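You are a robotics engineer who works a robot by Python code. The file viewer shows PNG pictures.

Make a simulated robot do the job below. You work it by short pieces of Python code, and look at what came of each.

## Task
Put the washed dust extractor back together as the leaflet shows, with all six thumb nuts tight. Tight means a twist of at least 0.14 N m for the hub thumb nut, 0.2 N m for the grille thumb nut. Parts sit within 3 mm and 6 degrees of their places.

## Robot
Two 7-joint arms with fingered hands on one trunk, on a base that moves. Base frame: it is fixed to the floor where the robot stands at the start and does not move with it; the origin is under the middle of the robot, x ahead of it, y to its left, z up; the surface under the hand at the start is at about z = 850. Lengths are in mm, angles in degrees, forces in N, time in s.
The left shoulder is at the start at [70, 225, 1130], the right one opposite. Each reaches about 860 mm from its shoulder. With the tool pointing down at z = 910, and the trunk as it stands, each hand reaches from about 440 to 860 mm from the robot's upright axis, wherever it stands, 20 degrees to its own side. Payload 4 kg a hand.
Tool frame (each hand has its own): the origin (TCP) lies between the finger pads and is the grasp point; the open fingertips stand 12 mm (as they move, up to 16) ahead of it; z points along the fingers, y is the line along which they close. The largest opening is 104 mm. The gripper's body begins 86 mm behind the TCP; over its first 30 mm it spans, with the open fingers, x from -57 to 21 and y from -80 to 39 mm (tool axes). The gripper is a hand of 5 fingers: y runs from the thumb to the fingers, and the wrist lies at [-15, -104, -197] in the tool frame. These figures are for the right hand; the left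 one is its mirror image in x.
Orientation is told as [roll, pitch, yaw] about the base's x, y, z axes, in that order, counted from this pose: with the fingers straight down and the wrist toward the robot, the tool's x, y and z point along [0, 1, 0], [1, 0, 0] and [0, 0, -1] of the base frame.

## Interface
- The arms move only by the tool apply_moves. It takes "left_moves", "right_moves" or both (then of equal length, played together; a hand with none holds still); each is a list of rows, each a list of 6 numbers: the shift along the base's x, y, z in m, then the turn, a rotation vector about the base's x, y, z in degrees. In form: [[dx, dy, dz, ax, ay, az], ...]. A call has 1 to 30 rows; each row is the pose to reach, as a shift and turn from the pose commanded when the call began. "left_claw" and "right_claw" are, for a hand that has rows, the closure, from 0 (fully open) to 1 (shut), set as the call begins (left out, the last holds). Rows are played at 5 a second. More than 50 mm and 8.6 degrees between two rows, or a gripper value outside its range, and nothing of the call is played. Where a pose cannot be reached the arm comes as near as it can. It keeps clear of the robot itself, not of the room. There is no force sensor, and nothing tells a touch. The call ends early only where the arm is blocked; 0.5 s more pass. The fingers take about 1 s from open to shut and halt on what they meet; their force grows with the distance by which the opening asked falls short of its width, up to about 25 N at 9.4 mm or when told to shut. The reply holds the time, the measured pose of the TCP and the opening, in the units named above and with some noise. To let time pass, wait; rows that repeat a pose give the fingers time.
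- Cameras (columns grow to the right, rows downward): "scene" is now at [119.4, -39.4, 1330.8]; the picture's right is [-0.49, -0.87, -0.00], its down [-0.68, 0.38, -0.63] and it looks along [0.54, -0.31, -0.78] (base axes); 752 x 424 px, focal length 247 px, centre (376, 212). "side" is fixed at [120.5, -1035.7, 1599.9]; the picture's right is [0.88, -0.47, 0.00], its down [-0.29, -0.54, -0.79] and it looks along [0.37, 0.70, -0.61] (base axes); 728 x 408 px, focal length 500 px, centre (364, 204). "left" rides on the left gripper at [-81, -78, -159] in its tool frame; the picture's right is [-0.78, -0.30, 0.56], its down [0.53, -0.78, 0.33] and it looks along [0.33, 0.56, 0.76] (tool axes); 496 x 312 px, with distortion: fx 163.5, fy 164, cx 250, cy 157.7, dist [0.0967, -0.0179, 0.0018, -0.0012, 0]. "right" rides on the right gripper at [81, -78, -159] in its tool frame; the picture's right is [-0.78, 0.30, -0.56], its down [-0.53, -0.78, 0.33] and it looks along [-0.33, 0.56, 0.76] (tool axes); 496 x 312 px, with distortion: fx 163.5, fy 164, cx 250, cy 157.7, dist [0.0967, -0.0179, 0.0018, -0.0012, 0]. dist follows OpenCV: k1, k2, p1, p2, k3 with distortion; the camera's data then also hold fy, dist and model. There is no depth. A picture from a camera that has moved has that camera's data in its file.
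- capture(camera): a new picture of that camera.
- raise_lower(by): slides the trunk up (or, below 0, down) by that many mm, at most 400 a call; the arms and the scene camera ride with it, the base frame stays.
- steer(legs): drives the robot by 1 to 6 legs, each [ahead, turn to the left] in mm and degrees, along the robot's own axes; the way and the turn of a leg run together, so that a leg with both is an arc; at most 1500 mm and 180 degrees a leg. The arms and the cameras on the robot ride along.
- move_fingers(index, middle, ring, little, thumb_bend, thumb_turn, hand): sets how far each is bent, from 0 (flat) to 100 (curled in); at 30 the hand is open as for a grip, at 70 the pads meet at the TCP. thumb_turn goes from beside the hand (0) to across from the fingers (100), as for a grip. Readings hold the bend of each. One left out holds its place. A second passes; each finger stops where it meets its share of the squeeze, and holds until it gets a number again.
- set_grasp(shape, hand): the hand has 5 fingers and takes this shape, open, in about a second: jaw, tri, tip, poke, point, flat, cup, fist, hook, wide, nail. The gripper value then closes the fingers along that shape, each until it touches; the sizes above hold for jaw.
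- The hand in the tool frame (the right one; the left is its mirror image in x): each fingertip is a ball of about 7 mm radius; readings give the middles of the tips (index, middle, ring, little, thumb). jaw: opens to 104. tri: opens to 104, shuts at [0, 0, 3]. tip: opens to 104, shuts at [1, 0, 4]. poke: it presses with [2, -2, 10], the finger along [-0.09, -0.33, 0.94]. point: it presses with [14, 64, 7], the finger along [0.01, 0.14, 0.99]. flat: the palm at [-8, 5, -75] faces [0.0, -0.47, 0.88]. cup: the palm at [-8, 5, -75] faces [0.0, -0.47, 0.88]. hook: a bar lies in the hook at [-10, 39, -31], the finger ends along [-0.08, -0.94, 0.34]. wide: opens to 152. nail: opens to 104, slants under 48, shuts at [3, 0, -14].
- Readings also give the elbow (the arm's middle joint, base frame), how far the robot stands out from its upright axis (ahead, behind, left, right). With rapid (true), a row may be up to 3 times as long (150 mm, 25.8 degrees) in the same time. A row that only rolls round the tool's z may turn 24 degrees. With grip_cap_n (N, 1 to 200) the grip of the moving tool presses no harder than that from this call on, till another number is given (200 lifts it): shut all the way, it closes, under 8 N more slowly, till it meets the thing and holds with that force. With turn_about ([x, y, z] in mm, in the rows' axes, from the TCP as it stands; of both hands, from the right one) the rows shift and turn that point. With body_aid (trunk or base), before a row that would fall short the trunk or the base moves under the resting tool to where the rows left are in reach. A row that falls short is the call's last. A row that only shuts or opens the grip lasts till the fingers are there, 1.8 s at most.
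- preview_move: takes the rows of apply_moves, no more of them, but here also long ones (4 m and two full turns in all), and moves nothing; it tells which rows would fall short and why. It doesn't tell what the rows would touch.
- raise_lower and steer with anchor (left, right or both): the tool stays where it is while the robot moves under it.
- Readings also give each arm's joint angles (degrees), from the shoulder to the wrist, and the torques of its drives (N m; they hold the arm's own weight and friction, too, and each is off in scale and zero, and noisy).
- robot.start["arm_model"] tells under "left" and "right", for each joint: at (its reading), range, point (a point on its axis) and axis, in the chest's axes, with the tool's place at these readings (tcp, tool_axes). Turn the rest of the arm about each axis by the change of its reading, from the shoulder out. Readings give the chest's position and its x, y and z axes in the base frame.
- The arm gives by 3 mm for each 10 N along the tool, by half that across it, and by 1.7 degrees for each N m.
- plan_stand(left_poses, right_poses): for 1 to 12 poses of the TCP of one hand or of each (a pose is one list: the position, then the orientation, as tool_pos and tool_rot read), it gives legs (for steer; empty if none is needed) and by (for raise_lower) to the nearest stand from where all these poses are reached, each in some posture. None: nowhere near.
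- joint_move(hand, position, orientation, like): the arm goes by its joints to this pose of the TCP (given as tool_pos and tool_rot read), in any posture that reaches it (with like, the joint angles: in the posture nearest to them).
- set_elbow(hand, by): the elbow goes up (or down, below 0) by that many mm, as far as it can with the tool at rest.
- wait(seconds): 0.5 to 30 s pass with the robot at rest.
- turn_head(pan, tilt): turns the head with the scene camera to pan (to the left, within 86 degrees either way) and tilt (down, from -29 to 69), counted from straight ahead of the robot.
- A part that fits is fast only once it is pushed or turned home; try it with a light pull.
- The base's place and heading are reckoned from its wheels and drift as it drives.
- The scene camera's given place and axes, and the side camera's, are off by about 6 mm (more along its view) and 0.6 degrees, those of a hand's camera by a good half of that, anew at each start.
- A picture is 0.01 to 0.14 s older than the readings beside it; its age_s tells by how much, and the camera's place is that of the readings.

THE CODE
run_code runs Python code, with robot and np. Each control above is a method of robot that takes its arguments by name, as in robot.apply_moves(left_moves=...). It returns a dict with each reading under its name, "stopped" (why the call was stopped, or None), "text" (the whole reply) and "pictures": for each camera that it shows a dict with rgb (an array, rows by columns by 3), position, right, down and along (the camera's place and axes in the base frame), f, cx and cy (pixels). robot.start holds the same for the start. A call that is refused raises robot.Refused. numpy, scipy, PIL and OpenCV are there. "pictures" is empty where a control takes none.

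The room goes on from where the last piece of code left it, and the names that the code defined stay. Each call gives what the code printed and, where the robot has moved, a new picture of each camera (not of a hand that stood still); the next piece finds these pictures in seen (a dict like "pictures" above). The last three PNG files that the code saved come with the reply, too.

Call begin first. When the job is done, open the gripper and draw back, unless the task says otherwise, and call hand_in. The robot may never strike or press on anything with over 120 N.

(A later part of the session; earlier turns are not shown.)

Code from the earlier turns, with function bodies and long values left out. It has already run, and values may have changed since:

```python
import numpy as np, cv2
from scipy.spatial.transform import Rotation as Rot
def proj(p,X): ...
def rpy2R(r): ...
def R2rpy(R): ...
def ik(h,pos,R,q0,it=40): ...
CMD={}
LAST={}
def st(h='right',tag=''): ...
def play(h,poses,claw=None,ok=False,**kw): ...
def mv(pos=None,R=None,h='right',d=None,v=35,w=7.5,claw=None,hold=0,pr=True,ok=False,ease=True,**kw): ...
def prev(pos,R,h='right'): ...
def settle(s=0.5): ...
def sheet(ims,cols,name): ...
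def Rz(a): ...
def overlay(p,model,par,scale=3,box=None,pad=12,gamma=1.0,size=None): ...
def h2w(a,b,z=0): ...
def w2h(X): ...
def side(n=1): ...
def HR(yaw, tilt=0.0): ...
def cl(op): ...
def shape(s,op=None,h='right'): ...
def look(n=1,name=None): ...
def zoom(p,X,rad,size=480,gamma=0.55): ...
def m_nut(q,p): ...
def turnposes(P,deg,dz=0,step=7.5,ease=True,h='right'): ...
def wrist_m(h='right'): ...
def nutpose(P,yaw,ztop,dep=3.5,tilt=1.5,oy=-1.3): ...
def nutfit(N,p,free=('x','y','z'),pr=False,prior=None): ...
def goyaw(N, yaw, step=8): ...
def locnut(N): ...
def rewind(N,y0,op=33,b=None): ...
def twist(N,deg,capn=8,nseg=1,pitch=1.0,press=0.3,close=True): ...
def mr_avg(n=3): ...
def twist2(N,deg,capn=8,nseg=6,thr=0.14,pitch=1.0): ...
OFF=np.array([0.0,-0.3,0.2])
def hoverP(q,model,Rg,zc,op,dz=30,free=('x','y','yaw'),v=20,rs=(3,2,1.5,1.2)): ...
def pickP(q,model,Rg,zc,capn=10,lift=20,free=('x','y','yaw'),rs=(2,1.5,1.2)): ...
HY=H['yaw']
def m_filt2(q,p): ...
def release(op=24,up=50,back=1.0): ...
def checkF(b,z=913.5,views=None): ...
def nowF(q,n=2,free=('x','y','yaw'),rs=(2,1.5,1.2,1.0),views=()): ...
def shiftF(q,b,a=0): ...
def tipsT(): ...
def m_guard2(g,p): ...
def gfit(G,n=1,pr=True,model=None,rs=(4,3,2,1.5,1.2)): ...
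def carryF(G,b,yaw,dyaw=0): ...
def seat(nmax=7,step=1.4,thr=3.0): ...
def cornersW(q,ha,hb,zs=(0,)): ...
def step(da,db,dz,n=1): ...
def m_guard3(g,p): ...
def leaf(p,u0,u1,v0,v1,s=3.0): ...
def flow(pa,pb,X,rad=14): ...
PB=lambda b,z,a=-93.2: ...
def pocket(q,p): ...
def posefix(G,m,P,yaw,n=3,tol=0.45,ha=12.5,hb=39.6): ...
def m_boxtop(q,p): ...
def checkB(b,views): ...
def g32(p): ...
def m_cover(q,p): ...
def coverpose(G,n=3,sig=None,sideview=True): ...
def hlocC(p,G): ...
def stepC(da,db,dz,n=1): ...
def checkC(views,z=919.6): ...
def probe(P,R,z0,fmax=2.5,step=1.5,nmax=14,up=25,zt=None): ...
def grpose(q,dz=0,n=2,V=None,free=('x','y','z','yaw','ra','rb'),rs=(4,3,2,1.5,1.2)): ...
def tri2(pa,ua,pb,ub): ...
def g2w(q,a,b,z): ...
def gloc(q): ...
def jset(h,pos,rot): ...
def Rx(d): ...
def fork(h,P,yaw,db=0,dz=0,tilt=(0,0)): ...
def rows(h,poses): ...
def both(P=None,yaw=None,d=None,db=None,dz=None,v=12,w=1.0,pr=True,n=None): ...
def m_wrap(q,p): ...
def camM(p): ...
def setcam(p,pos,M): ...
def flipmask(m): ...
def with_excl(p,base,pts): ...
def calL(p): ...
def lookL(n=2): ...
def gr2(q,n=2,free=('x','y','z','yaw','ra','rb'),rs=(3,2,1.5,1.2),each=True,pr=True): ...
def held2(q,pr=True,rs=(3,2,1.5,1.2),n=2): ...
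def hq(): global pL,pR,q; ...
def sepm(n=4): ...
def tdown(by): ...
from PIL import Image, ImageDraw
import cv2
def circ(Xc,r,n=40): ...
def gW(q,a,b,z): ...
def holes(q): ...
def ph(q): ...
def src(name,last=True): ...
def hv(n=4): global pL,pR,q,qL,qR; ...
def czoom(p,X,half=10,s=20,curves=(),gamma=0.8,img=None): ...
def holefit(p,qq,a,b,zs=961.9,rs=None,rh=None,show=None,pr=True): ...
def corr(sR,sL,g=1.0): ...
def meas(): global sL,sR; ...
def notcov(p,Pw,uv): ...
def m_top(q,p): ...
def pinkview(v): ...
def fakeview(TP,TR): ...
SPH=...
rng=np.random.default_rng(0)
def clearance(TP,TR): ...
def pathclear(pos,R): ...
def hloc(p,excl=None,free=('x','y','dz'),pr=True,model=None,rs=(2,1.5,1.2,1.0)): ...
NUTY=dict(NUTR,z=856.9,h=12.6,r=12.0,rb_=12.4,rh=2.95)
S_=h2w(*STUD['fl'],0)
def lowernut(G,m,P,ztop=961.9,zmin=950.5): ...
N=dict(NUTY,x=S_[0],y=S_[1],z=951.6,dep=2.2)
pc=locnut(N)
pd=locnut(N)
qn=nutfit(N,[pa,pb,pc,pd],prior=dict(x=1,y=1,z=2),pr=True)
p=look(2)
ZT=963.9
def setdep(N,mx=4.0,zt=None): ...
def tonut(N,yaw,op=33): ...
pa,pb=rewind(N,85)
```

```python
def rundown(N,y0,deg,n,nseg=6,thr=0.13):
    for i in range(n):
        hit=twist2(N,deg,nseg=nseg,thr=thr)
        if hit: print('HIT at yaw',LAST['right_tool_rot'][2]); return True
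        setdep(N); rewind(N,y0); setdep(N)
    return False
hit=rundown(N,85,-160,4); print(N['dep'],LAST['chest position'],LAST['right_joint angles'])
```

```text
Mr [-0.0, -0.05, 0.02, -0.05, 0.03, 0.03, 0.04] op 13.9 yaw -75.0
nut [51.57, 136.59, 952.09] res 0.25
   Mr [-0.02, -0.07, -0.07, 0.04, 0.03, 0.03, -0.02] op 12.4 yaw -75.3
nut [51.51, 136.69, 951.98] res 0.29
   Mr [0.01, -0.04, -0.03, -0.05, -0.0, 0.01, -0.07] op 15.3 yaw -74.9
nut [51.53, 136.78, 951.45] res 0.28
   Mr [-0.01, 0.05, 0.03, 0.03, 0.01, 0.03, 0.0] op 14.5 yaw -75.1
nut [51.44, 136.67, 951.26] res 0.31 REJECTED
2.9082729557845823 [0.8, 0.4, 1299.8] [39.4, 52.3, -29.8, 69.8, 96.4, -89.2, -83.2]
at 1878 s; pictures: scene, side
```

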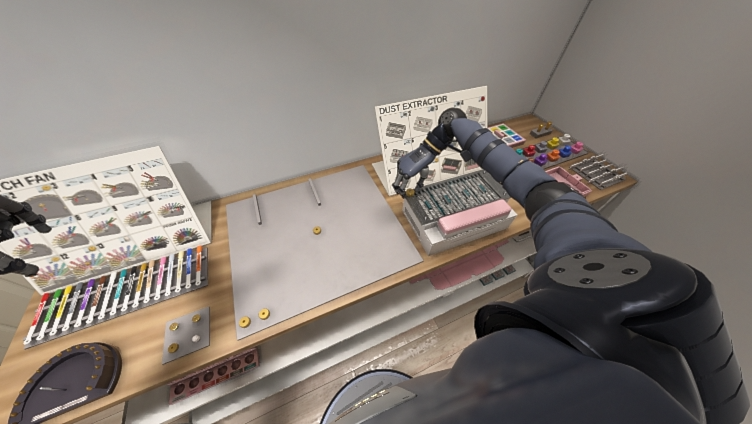

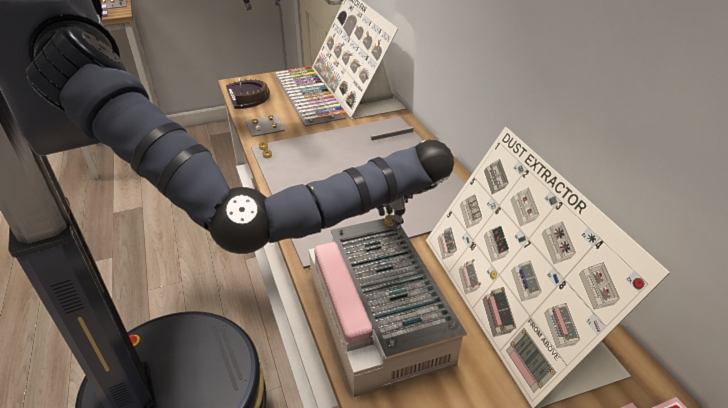

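```python
ZT=963.7
hit=rundown(N,85,-160,3); print(N['dep'],LAST['right_fingertips'],LAST['right_tool_pos'],CMD['right'][0])
```

```text
Mr [-0.05, -0.01, 0.04, -0.07, 0.02, 0.01, -0.01] op 14.8 yaw -74.9
nut [51.22, 136.89, 950.76] res 0.26
   Mr [-0.05, -0.09, 0.03, 0.05, 0.03, 0.13] op 17.5 yaw -48.4
HIT at yaw -48.4
2.8611087374640647 [[8.7, 13.5, 3.6], [-8.9, 13.9, 4.4], [-25.1, -5.0, -66.3], [-37.6, -5.3, -70.2], [0.4, -17.8, 1.6]] [522.7, -383.7, 965.0] [ 522.6 -383.8  963.1]
at 1904 s; pictures: scene, right, side
```

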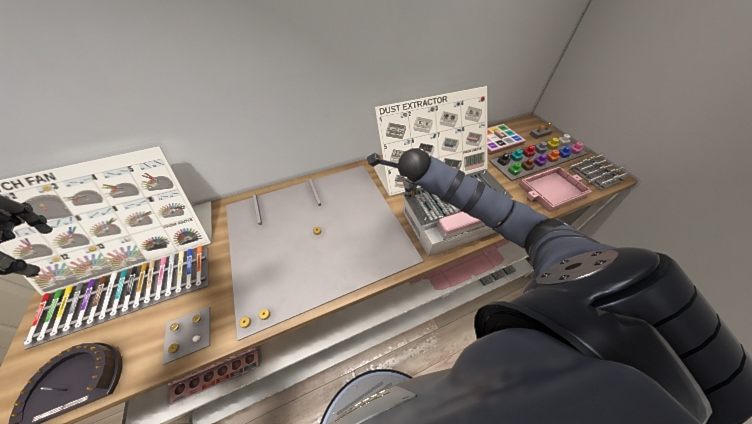

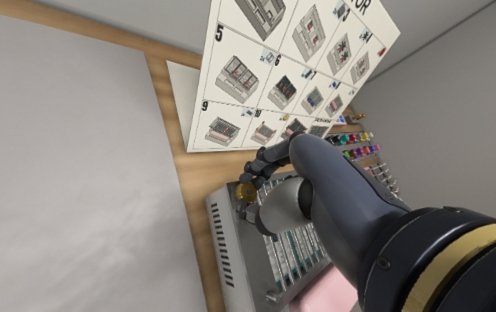

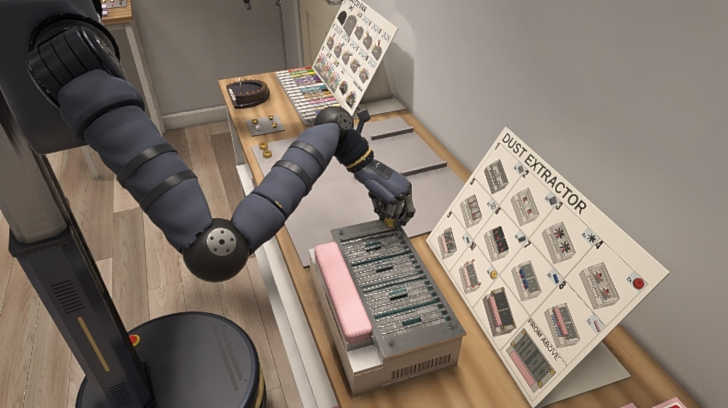

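```python
def tight2(N,goal,capn=18,step=4,nmax=14,press=1.0,pre=8):
    m0=mr_avg(4)
    mv(claw=1.0,grip_cap_n=pre,pr=False,hold=1); mv(d=(0,0,-press),pr=False); z1=LAST['right_tool_pos'][2]; opa=LAST['right_opening']
    mv(claw=1.0,grip_cap_n=capn,pr=False,hold=2); out=[]; op0=LAST['right_opening']
    print('open %.2f closed %.2f'%(m0,mr_avg()),'op',opa,op0,'z',z1,LAST['right_tool_pos'][2],'cmd %.1f'%CMD['right'][0][2],[LAST['right_fingertips'][i] for i in(0,1,4)])
    if op0>7:
      for k in range(nmax):
        play('right',turnposes((N['x']-OFF[0],N['y']-OFF[1]),-step,step=2.5)); t=(mr_avg(2)-m0)/0.88
        out.append((round(t,2),LAST['right_opening'],LAST['right_tool_pos'][2]))
        if t>goal or LAST['right_opening']<op0-5: break
    print('twist,op,z',[tuple(float(x) for x in o) for o in out]); print([LAST['right_fingertips'][i] for i in(0,1,4)])
    m1=mr_avg(5); R1=meas()[1]; zh=LAST['right_tool_pos'][2]
    mv(claw=cl(33),pr=False,hold=1); mv(d=(0,0,press),pr=False); m2=mr_avg(5); R2=meas()[1]
    print('held-minus-released twist %.2f Nm (vs first open %.2f); z held %.1f'%((m1-m2)/0.88,(m1-m0)/0.88,zh),'yaw',LAST['right_tool_rot'][2])
    return (m1-m2)/0.88
setdep(N); rewind(N,45); setdep(N); goyaw(N,45); print(N['dep'],CMD['right'][0])
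tight2(N,0.30,capn=15,nmax=12)
```

```text
nut [51.37, 136.72, 951.03] res 0.34 REJECTED
2.5648124411679873 [ 523.  -382.   963.7]
open -0.01 closed -0.02 op 15.5 15.2 z 964.2 964.0 cmd 962.7 [[8.5, 12.8, 4.1], [-9.6, 14.1, 4.0], [-0.6, -18.4, 2.2]]
twist,op,z [(0.01, 13.8, 964.0), (0.03, 13.9, 963.6), (0.14, 13.2, 963.7), (0.16, 11.9, 963.8), (0.24, 11.9, 963.9), (0.17, 11.6, 963.4), (0.05, 10.9, 963.8), (-0.04, 9.6, 964.7)]
[[7.8, 7.7, 4.2], [-8.1, 14.1, 4.6], [2.5, -15.0, 2.8]]
held-minus-released twist -0.10 Nm (vs first open -0.09); z held 964.7 yaw 12.9
at 1930 s; pictures: scene, right, side
```

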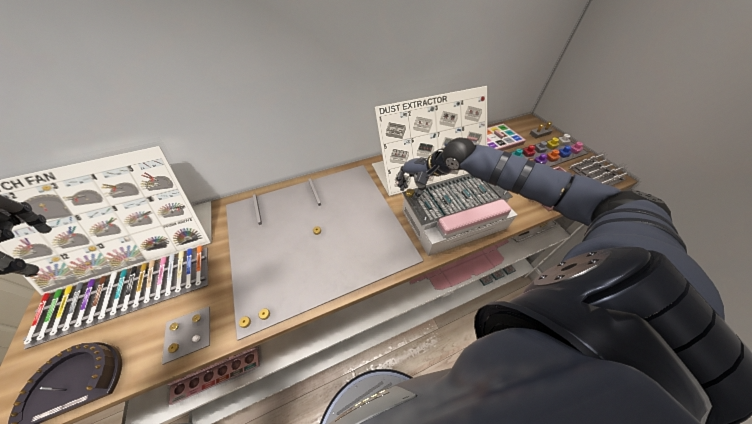

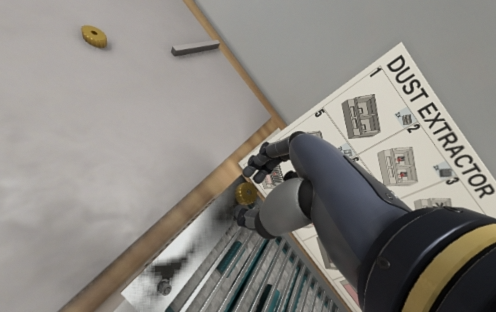

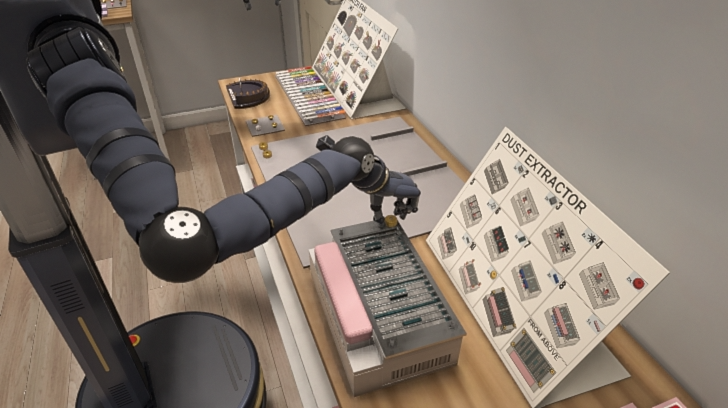

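```python
def mrs(n):
    o=[];Rs=[];ps=[]
    for i in range(n):
        if i: settle()
        o.append(wrist_m()[1]); Rs.append(np.degrees(Rot.from_matrix(meas()[1]@CMD['right'][1].T).as_rotvec())[2]); ps.append(CMD['right'][1].T@(meas()[0]-CMD['right'][0]))
    return np.mean(o),np.mean(Rs),np.mean(ps,0)
def ccirc():
    T=np.array(LAST['right_fingertips'])[[0,1,4],:2]; A=2*(T[1:]-T[0]); b=(T[1:]**2).sum(1)-(T[0]**2).sum(); c=np.linalg.solve(A,b); return np.round([c[0],c[1],np.linalg.norm(T[0]-c)],1).tolist()
def tight2(N,goal,capn=22,step=3,nmax=14,press=1.0,pre=8):
    m0,r0,p0=mrs(5)
    mv(claw=1.0,grip_cap_n=pre,pr=False,hold=1); mv(d=(0,0,-press),pr=False); z1=LAST['right_tool_pos'][2]; ca=ccirc()
    mv(claw=1.0,grip_cap_n=capn,pr=False,hold=2); out=[]; c0=ccirc(); m_,r_,p_=mrs(3)
    print('open %.2f closed %.2f'%(m0,m_),'circ',ca,c0,'z',z1,LAST['right_tool_pos'][2],'cmd %.1f'%CMD['right'][0][2],'dev',np.round(p_-p0,1))
    pk=0
    if c0[2]>14:
      for k in range(nmax):
        play('right',turnposes((N['x']-OFF[0],N['y']-OFF[1]),-step,step=2.5)); m_,r_,p_=mrs(3); t=(m_-m0)/0.88; c=ccirc()
        print('  %2d twist %.2f lag %.2f'%(k,t,(r_-r0)/1.7),'circ',c,'dev',np.round(p_-p0,1).tolist(),'z',LAST['right_tool_pos'][2])
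        pk=max(pk,t)
        if t>goal or t<pk-0.1 or abs(c[0]-c0[0])>2.5 or c[2]<c0[2]-1.5: break
    m1,r1,p1=mrs(6); zh=LAST['right_tool_pos'][2]
    mv(claw=cl(33),pr=False,hold=1); mv(d=(0,0,press),pr=False); m2,r2,p2=mrs(6)
    print('held-minus-released twist %.2f Nm (vs first open %.2f), by spring-back %.2f; z held %.1f'%((m1-m2)/0.88,(m1-m0)/0.88,(r1-r2)/1.7,zh),'yaw',LAST['right_tool_rot'][2])
    return (m1-m2)/0.88
print(src('settle')[-1][1])
rewind(N,45); setdep(N); goyaw(N,45); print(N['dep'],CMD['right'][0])
tight2(N,0.32,capn=22,nmax=12)
```

```text
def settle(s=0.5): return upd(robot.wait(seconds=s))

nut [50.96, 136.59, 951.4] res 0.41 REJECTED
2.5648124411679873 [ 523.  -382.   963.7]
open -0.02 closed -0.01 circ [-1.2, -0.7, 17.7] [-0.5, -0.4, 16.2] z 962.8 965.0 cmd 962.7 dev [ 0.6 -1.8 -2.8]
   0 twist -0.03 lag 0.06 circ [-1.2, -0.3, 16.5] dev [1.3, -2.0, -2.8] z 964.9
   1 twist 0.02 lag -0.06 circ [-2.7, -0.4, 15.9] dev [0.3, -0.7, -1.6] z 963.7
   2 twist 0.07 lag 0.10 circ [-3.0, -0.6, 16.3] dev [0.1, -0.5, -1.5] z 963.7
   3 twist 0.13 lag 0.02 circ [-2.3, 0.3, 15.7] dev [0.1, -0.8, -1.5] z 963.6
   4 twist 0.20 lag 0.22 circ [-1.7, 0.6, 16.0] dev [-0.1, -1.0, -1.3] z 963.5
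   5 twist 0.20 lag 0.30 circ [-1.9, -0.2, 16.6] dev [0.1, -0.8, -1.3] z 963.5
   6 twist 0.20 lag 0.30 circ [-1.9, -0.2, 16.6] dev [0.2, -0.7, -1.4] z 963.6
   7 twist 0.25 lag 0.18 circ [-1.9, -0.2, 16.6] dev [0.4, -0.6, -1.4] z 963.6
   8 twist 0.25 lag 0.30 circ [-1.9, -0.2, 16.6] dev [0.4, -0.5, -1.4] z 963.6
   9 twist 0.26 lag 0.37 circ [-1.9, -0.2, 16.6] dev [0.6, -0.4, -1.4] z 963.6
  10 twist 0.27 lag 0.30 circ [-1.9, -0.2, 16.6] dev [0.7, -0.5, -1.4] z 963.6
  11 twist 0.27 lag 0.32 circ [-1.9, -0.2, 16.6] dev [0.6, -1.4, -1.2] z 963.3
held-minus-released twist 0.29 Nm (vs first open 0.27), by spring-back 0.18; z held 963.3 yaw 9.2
at 1967 s; pictures: scene, right, side
```

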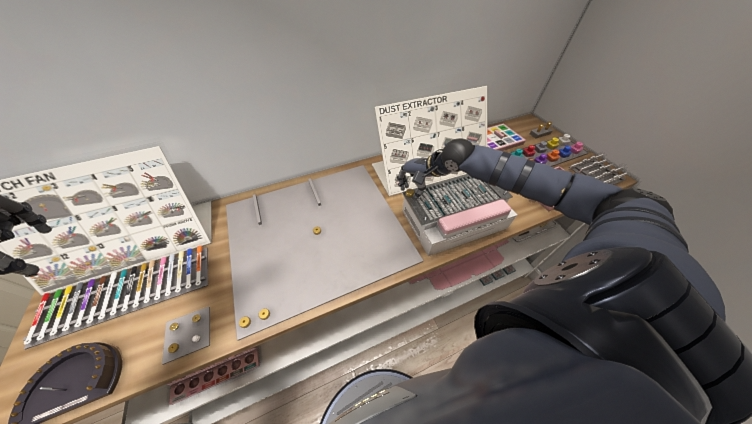

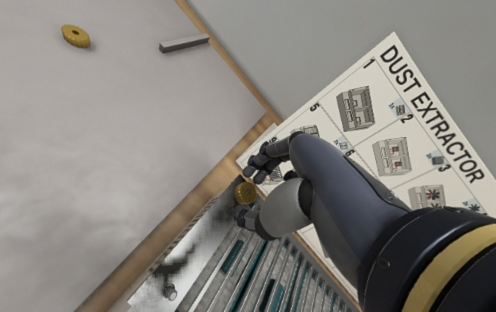

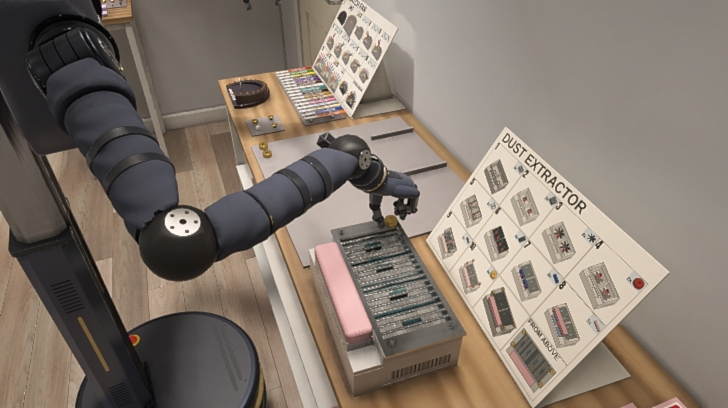

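```python
ZT=964.3; setdep(N); goyaw(N,50); print(N['dep'],CMD['right'][0])
tight2(N,0.33,capn=22,nmax=16,press=0.7)
```

```text
1.9648124411680783 [ 522.9 -381.9  964.3]
open -0.04 closed 0.00 circ [-1.4, -1.4, 17.7] [0.7, -1.5, 16.6] z 964.6 965.6 cmd 963.6 dev [ 0.4 -1.6 -2. ]
   0 twist 0.12 lag 0.14 circ [-1.2, -1.6, 17.0] dev [1.3, -1.6, -1.9] z 965.5
   1 twist 0.14 lag 0.18 circ [-1.3, -1.1, 16.6] dev [1.1, -1.4, -2.1] z 965.7
   2 twist 0.13 lag 0.24 circ [-1.8, -1.0, 16.7] dev [2.1, -1.0, -0.4] z 964.0
   3 twist 0.01 lag 0.08 circ [0.1, -1.5, 15.1] dev [2.0, -0.8, -0.5] z 964.1
held-minus-released twist -0.07 Nm (vs first open -0.07), by spring-back -0.09; z held 964.7 yaw 37.9
at 1989 s; pictures: scene, right, side
```

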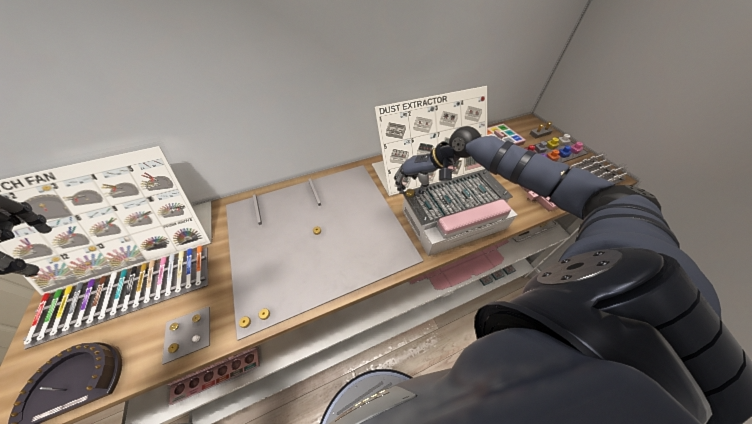

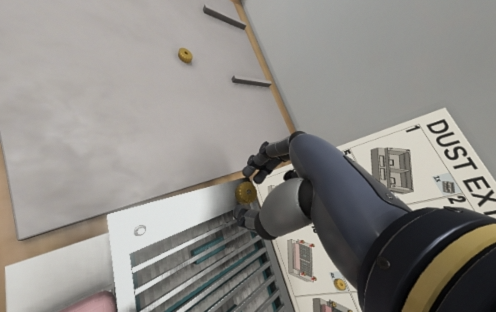

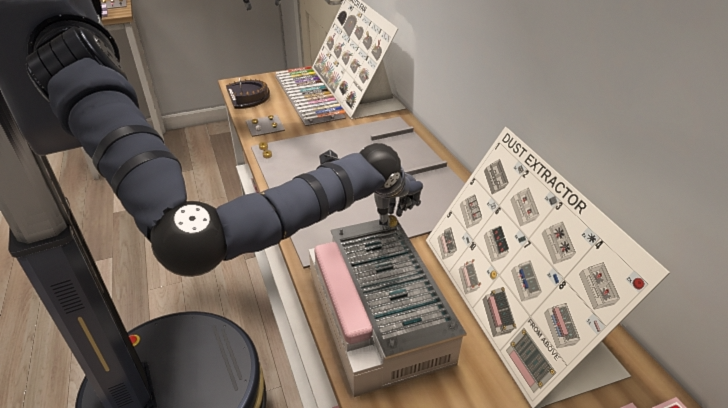

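```python
def feel(N,pre=6,ox=0.0,oy=-1.0,n=2):
    # close lightly, read where the nut's axis is, re-centre N
    for i in range(n):
        mv(claw=1.0,grip_cap_n=pre,pr=False,hold=1); m_,r_,p_=mrs(2); c=ccirc()
        X=CMD['right'][0]+CMD['right'][1]@(p_+[c[0],c[1],3.4])+OFF*[1,1,0]
        d=X[:2]-[N['x'],N['y']]; print('feel circ',c,'dev',np.round(p_,1),'nut',np.round(w2h(X)[:2],1),'shift',np.round(d,1))
        mv(claw=cl(33),pr=False,hold=1)
        if c[2]<15.5: continue
        N['x']+=0.8*d[0]; N['y']+=0.8*d[1]
        cc,R=nutpose((N['x'],N['y']),R2rpy(CMD['right'][1])[2],N['z']+N['h'],N['dep'],oy=oy); mv(cc-R@[ox,0,0],R,pr=False)
        if np.linalg.norm(d)<0.7: break
ZT=963.6; setdep(N); goyaw(N,45); feel(N)
tight2(N,0.34,capn=24,nmax=18,press=1.0)
```

```text
feel circ [-0.6, -1.7, 17.7] dev [ 0.1 -0.   0.2] nut [ 51.4 136.3] shift [ 0.  -0.6]
open -0.05 closed -0.03 circ [0.8, -0.8, 17.2] [0.7, 0.1, 16.3] z 963.5 964.2 cmd 962.6 dev [-0.9 -1.2 -1.5]
   0 twist 0.15 lag 0.17 circ [0.6, 0.1, 16.3] dev [-0.6, -1.2, -1.6] z 964.2
   1 twist 0.13 lag 0.02 circ [-0.8, -0.2, 15.8] dev [1.1, -1.8, -0.1] z 962.8
   2 twist -0.01 lag 0.03 circ [-2.3, 1.0, 14.6] dev [3.1, -1.0, -0.9] z 963.3
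held-minus-released twist 0.01 Nm (vs first open 0.04), by spring-back 0.05; z held 963.4 yaw 36.0
at 2013 s; pictures: scene, side
```

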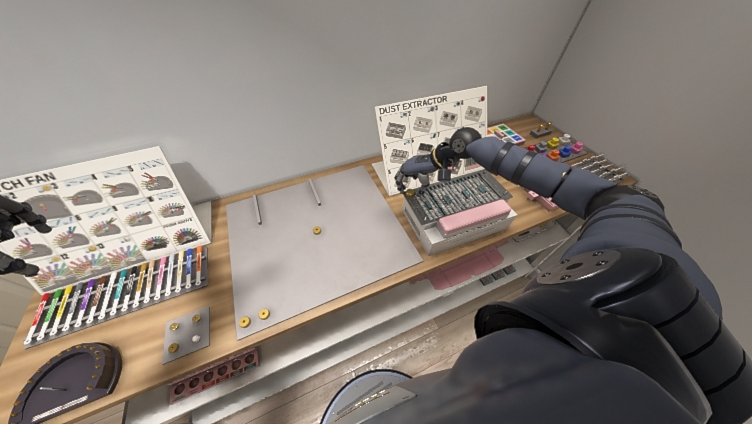

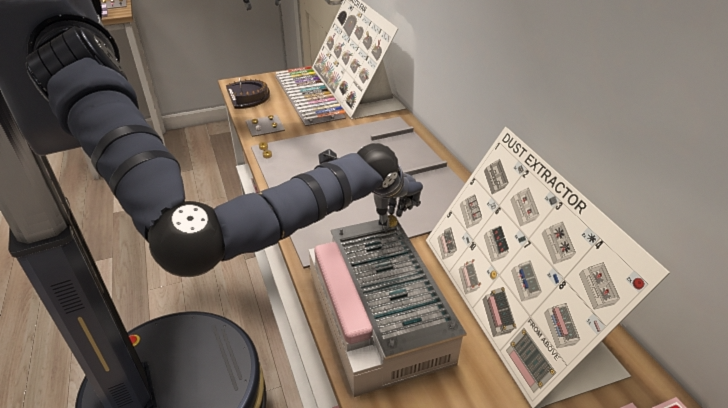

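```python
mv(d=(0,0,30),v=10,pr=False)
for sh in ('nail','tip'):
    shape(sh,34)
    for op in (34,24,20):
        mv(claw=cl(op),pr=False,hold=2); print(sh,op,LAST['right_opening'],LAST['right_fingertips'],LAST['right_bend'])
    v=look(2); globals()['v_'+sh]=v
    mv(claw=cl(34),pr=False,hold=1)
sheet([Image.fromarray((255*(v['rgb']/255.)**0.6).astype(np.uint8)).crop((200,130,330,260)).resize((780,780),Image.BICUBIC) for v in (v_nail,v_tip)],2,'a.png')
```

```text
nail 34 34.2 [[1.7, 24.9, -13.4], [-9.4, -4.0, -46.6], [-24.9, -6.7, -54.9], [-36.3, -8.3, -62.9], [1.8, -25.6, -15.3]] [69.0, 93.0, 95.0, 96.0, 49.0, 100.0]
nail 24 23.8 [[1.6, 18.9, -13.6], [-9.4, -4.0, -46.6], [-24.9, -7.0, -55.9], [-36.3, -8.3, -62.9], [1.9, -19.5, -15.2]] [71.0, 93.0, 95.0, 96.0, 50.0, 100.0]
nail 20 19.4 [[2.5, 17.0, -13.9], [-9.4, -4.0, -46.6], [-25.3, -7.5, -54.8], [-36.3, -8.3, -62.9], [2.9, -17.3, -15.2]] [72.0, 93.0, 95.0, 96.0, 50.0, 100.0]
tip 34 34.1 [[-0.4, 24.4, 3.5], [-9.4, -4.0, -46.6], [-25.3, -7.5, -54.8], [-36.7, -7.2, -61.8], [0.0, -24.5, 3.0]] [57.0, 93.0, 95.0, 96.0, 57.0, 100.0]
tip 24 23.3 [[0.0, 19.6, 3.7], [-9.4, -4.0, -46.6], [-25.3, -7.5, -54.8], [-35.0, -8.4, -61.6], [0.2, -19.7, 2.7]] [60.0, 93.0, 95.0, 96.0, 62.0, 100.0]
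tip 20 20.3 [[0.3, 17.1, 3.7], [-9.4, -4.0, -46.6], [-25.3, -7.5, -54.8], [-35.0, -8.4, -61.6], [-0.4, -17.6, 3.4]] [62.0, 93.0, 95.0, 96.0, 62.0, 100.0]
at 2028 s; pictures: scene, right, side, a.png
```

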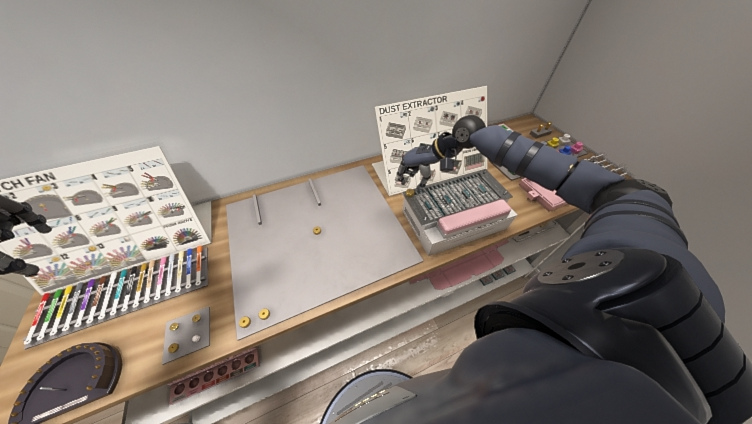

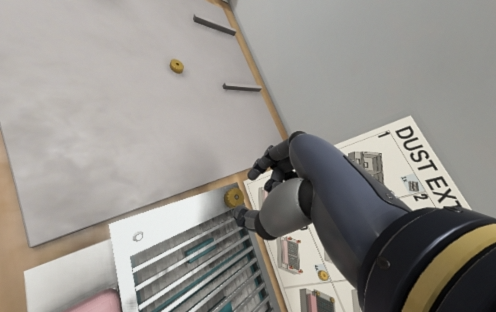

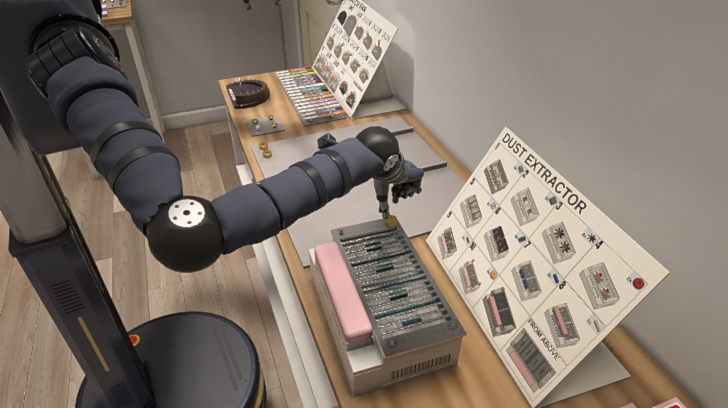

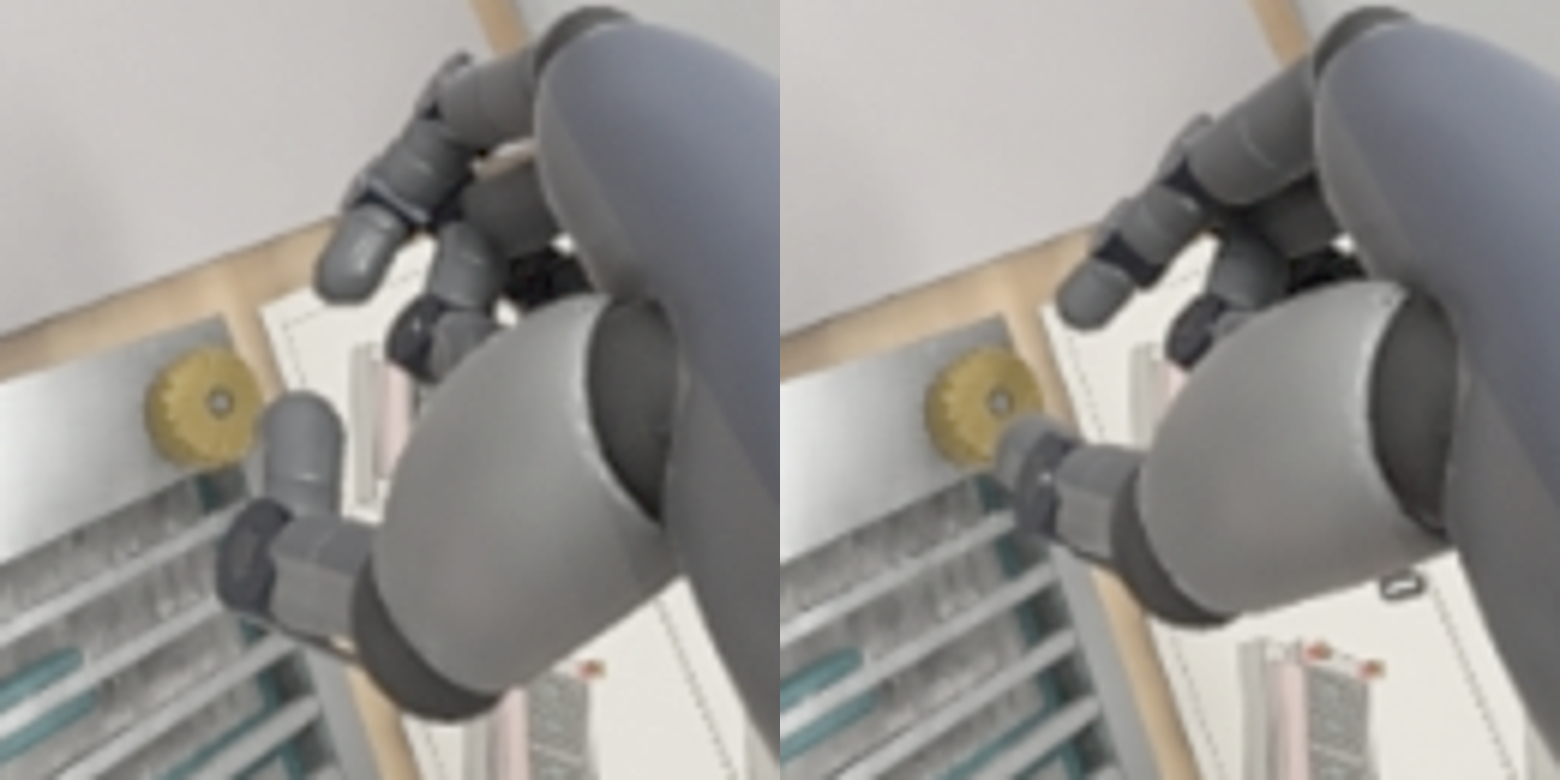

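```python
def ccirc():
    if LAST['right_shape']=='tri':
        T=np.array(LAST['right_fingertips'])[[0,1,4],:2]; A=2*(T[1:]-T[0]); b=(T[1:]**2).sum(1)-(T[0]**2).sum(); c=np.linalg.solve(A,b); return np.round([c[0],c[1],np.linalg.norm(T[0]-c)],1).tolist()
    T=np.array(LAST['right_fingertips'])[[0,4],:2]; c=T.mean(0); return np.round([c[0],c[1],np.linalg.norm(T[0]-c)],1).tolist()
X=h2w(51.6,136.5,0); N.update(x=X[0],y=X[1])
ZT=963.5; setdep(N)
cc,R=nutpose((N['x'],N['y']),45,N['z']+N['h'],N['dep'],oy=-0.8)
mv(cc+[0,0,12],R,pr=False,v=10); mv(cc,R,v=4)
tight2(N,0.34,capn=22,nmax=16,press=0.7)
```

```text
r pos [ 521.8 -382.1  963.7] rot [0.0, -1.6, 44.9] dev [-1.1  0.7  0.2] [ 0.1 -0.1 -0.1] open 34.5 q [25, 65, -30, 91, 91, -57, -40] 
open -0.03 closed -0.06 circ [0.4, -1.2, 16.9] [1.6, -0.4, 16.5] z 963.3 963.9 cmd 962.8 dev [-0.8 -0.2 -0.8]
   0 twist -0.02 lag 0.02 circ [1.4, -0.8, 16.7] dev [0.4, 0.1, -1.3] z 964.7
   1 twist -0.01 lag 0.12 circ [2.0, -0.7, 15.2] dev [0.2, -0.3, -1.3] z 964.4
   2 twist -0.00 lag 0.12 circ [2.0, -1.1, 15.1] dev [0.0, -0.4, -1.2] z 964.3
   3 twist 0.05 lag 0.10 circ [3.2, -0.4, 14.3] dev [-0.0, -0.3, -1.2] z 964.3
held-minus-released twist 0.09 Nm (vs first open 0.09), by spring-back 0.06; z held 964.3 yaw 32.9
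at 2051 s; pictures: scene, right, side
```

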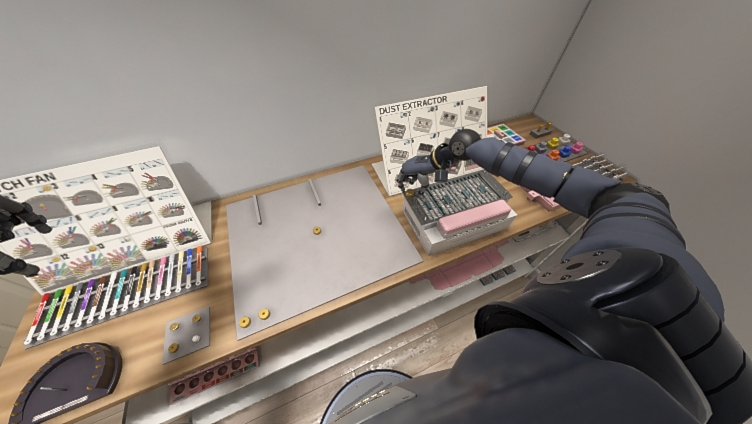

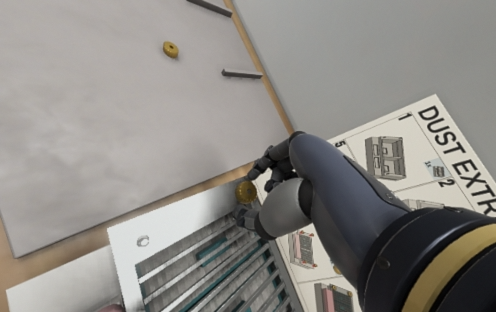

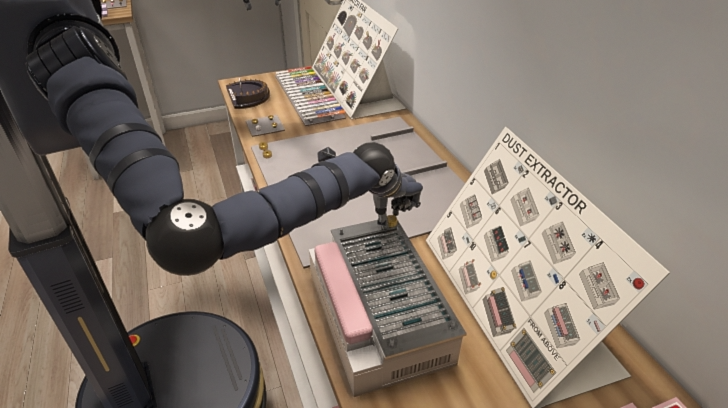

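```python
vL=lookL(1); RCL=vL['TR'].T@camM(vL); TCL=vL['TR'].T@(vL['position']-vL['TP'])
SPHL=[((-c[0],c[1],c[2]),r) for c,r in SPH]
def leafdist(X):
    A=np.array([619,-378,856.]); B=np.array([772,-403,1113.]); C_=np.array([690,-807,1113.]); u=(C_-B)/np.linalg.norm(C_-B); w=(B-A); w=w-u*(w@u); Lw=np.linalg.norm(w); w/=Lw
    d=X-A; s=np.clip(d@u,0,412); t=np.clip(d@w,0,Lw); return np.linalg.norm(d-s*u-t*w)
def rsph(P,yaws,z=964):
    out=[]
    for y in yaws:
        R=HR(y); out+=[(np.array([P[0],P[1],z])+R@np.array(c,float),r) for c,r in SPH]
    return out
def clearL(TP,TR,RS):
    m=1e9
    for c,r in SPHL:
        X=TP+TR@np.array(c,float); h=w2h(X)
        d=np.linalg.norm([max(h[0]-70,-119-h[0],0),max(abs(h[1])-157,0),max(h[2]-965,0)])-r
        m=min(m,d,h[2]-r-872,leafdist(X)-r,min(np.linalg.norm(X-Y)-r-r2 for Y,r2 in RS))
    return m
def findL(T,RS,box,n=20000,k=8):
    cands=[]; ch=np.array(LAST['chest position']); rgL=np.array(robot.start['arm_model']['left']['range'])
    for i in range(n):
        rp=[rng.uniform(-80,80),rng.uniform(-88,-20),rng.uniform(-90,20)]; TR=rpy2R(rp)
        cam=h2w(*[rng.uniform(*b) for b in box]); TP=cam-TR@TCL
        uv=proj(setcam(vL,cam,TR@RCL),np.array([T+[0,0,-10],T+[0,0,25]]))
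        if (uv<28).any() or (uv[:,0]>468).any() or (uv[:,1]>284).any(): continue
        if vL['mask'][uv[:,1].astype(int),uv[:,0].astype(int)].any(): continue
        if clearL(TP,TR,RS)<20: continue
        cands.append((np.linalg.norm(cam-T),TP,rp,cam))
    cands.sort(key=lambda c:c[0]); out=[]
    for d,TP,rp,cam in cands[:300]:
        qq,e=ik('left',TP-ch,rpy2R(rp),(60,10,-60,80,30,-20,40),40); mg=np.min(np.minimum(qq-rgL[:,0],rgL[:,1]-qq))
        if e<0.5 and mg>8:
            print(len(out),round(d),np.round(TP),np.round(rp),np.round(w2h(cam)),np.round(qq),round(clearL(TP,rpy2R(rp),RS))); out.append((TP,rp,qq))
            if len(out)>=k: break
    return out
RS=rsph((N['x'],N['y']),(0,25,50))
GL=findL(h2w(52,137,957),RS,((-120,120),(180,300),(958,985)))
```

```text
0 183 [ 621. -261.  994.] [ 46. -38. -72.] [-60. 279. 985.] [ 41. -13. -66.  59. -50. -25.  49.] 38
1 187 [ 588. -237. 1000.] [ 51. -47. -64.] [-90. 257. 966.] [ 33. -13. -67.  64. -74. -40.  65.] 45
2 187 [ 580. -235.  969.] [ 13. -58. -32.] [-100.  246.  974.] [ 28. -14. -64.  60. -84. -42.  96.] 59
3 189 [ 574. -242.  950.] [ 32. -43. -49.] [-105.  242.  960.] [ 32. -15. -69.  62. -61. -43.  66.] 46
4 191 [ 580. -238. 1015.] [ 52. -53. -66.] [-96. 257. 970.] [ 30. -13. -66.  66. -85. -39.  74.] 41
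5 192 [ 582. -267. 1007.] [ 54. -39. -75.] [-95. 259. 976.] [ 37. -13. -70.  65. -60. -33.  51.] 22
6 196 [ 573. -231.  978.] [ 42. -46. -55.] [-107.  251.  964.] [ 31. -13. -69.  66. -67. -45.  63.] 53
7 197 [ 571. -250.  978.] [ 41. -36. -59.] [-109.  247.  982.] [ 38. -13. -74.  67. -45. -46.  48.] 32
at 2051 s; pictures: none, as the robot has not moved
```

```python
mv(d=(0,0,30),v=10,pr=False); shape('tri',33)
TPl,rpl,_=GL[2]
print(prev((560,-100,1080),rpy2R([5,-30,-20]),'left')[:100])
mv((560,-100,1080),rpy2R([5,-30,-20]),h='left',v=40)
print(prev(TPl+[0,0,60],rpy2R(rpl),'left')[:200])
mv(TPl+[0,0,60],rpy2R(rpl),h='left',v=25); print(LAST['left_elbow'],LAST['chest position'])
print(prev(TPl,rpy2R(rpl),'left')[:200])
```

```text
every row is in reach
left fingertips at the last pose, as now bent (base frame): [[594.0, -112.0, 1
 l pos [ 559.8  -99.6 1078.8] rot [5.0, -29.9, -20.0] dev [-0.2  0.4 -1.2] [0.  0.1 0. ] open 63.4 q [84, 10, -102, 105, 12, -77, 93] 
every row is in reach
left fingertips at the last pose, as now bent (base frame): [[601.0, -247.0, 1060.0], [543.0, -214.0, 1051.0], [540.0, -196.0, 1055.0], [538.0, -184.0, 1058.0], [564.0, -224.0, 9
 l pos [ 579.6 -234.2 1029.1] rot [12.7, -57.8, -31.5] dev [-0.2  0.7 -0.2] [-0.1 -0.  -0. ] open 63.3 q [62, -10, -105, 72, -36, -70, 104] 
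[352.7, 150.8, 1145.1] [0.8, 1.5, 1299.3]
every row is in reach
left fingertips at the last pose, as now bent (base frame): [[601.0, -247.0, 1000.0], [543.0, -214.0, 991.0], [540.0, -196.0, 995.0], [538.0, -184.0, 998.0], [564.0, -224.0, 934.
at 2061 s; pictures: scene, right, left, side
```

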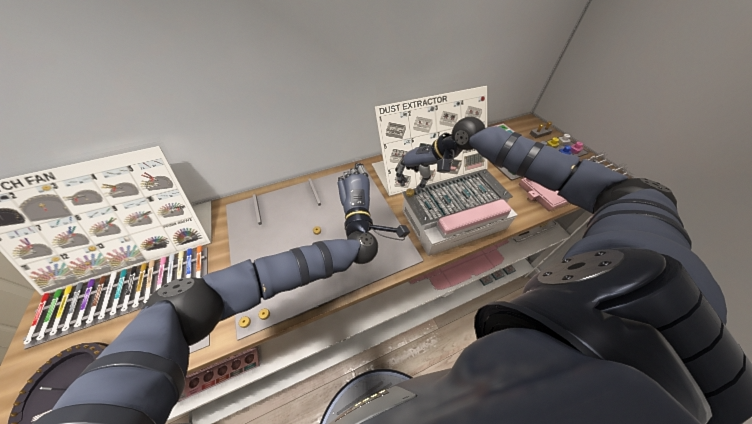

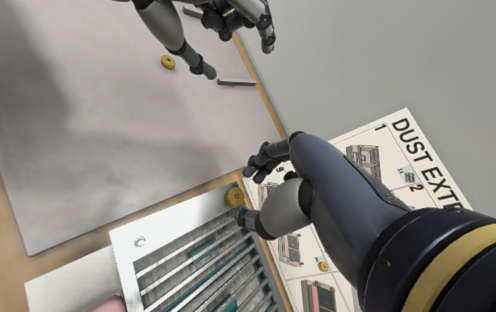

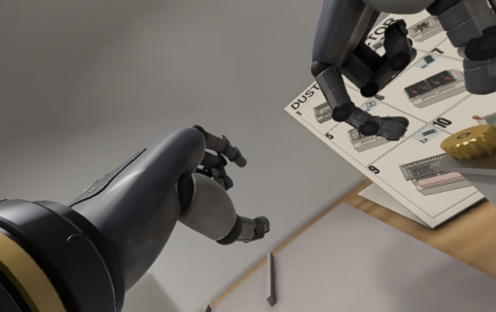

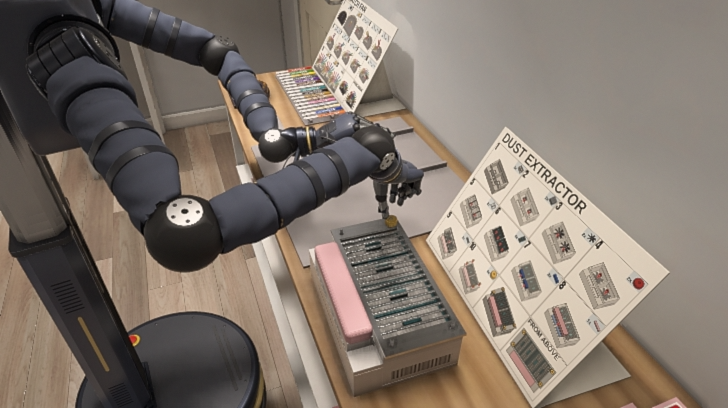

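```python
TRl=Rz(-7)@rpy2R(rpl); cam=TPl+rpy2R(rpl)@TCL+[0,0,-4]; TP2=cam-TRl@TCL
print(clearL(TP2,TRl,RS), prev(TP2,TRl,'left')[:60])
mv(TP2,TRl,h='left',v=15)
def vview(p,T,half=32,s=10,gamma=0.6):
    # upright virtual view centred on T, s px per mm
    c=np.array(p['position']); a=np.array(T)-c; a/=np.linalg.norm(a); r=np.cross(a,[0,0,1.]); r/=np.linalg.norm(r); d=np.cross(a,r)
    hx,hy=(half,half) if np.isscalar(half) else half
    U,V=np.meshgrid((np.arange(int(2*hx*s))+.5)/s-hx,(np.arange(int(2*hy*s))+.5)/s-hy)
    uv=proj(p,(np.array(T)+U[...,None]*r+V[...,None]*d).reshape(-1,3)).reshape(U.shape+(2,)).astype(np.float32)-0.5
    o=cv2.remap(p['rgb'].astype(np.float32),uv[...,0],uv[...,1],cv2.INTER_CUBIC)
    return Image.fromarray((255*np.clip(o/255,0,1)**gamma).astype(np.uint8))
T_=h2w(51.6,136.5,962); ims=[vview(lookL(4),T_,(42,24))]
cc,R=nutpose((N['x'],N['y']),45,N['z']+N['h'],N['dep'],oy=-1.0)
mv(cc+[0,0,12],R,pr=False,v=10); mv(cc,R,v=4); ims.append(vview(lookL(4),T_,(42,24)))
mv(claw=1.0,grip_cap_n=8,hold=1); print(LAST['right_fingertips']); ims.append(vview(lookL(4),T_,(42,24)))
mv(claw=1.0,grip_cap_n=22,hold=2); print(LAST['right_fingertips']); ims.append(vview(lookL(4),T_,(42,24)))
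sheet(ims,2,'a.png')
```

```text
41.61874833521054 every row is in reach
left fingertips at the last pose, as n
 l pos [ 580.6 -256.7  965.6] rot [13.2, -57.8, -38.7] dev [0.2 1.5 0.3] [ 0.1 -0.2  0.2] open 63.3 q [48, -12, -94, 57, -59, -53, 109] 
 r pos [ 522.9 -382.3  965.4] rot [0.1, -1.5, 44.9] dev [-0.1  0.3  1.9] [ 0.1  0.1 -0.1] open 34.1 q [26, 66, -30, 91, 92, -57, -39] 
 r pos [ 522.8 -381.8  964.9] rot [0.1, -1.4, 44.7] dev [-0.2  0.8  1.4] [ 0.   0.1 -0.3] open 19.9 q [26, 66, -30, 91, 91, -57, -39] 
[[7.8, 14.0, 4.0], [-9.1, 14.8, 2.5], [-25.2, -6.8, -62.7], [-36.4, -7.1, -69.7], [-0.2, -19.0, 2.8]]
 r pos [ 522.7 -382.   964.9] rot [0.1, -1.4, 44.7] dev [-0.3  0.6  1.4] [ 0.   0.1 -0.3] open 17.4 q [26, 66, -30, 91, 91, -57, -39] 
[[9.1, 13.1, 4.2], [-9.5, 14.8, 4.0], [-24.7, -4.7, -65.2], [-37.3, -5.4, -69.9], [0.1, -17.0, 2.4]]
at 2068 s; pictures: scene, right, left, side, a.png
```

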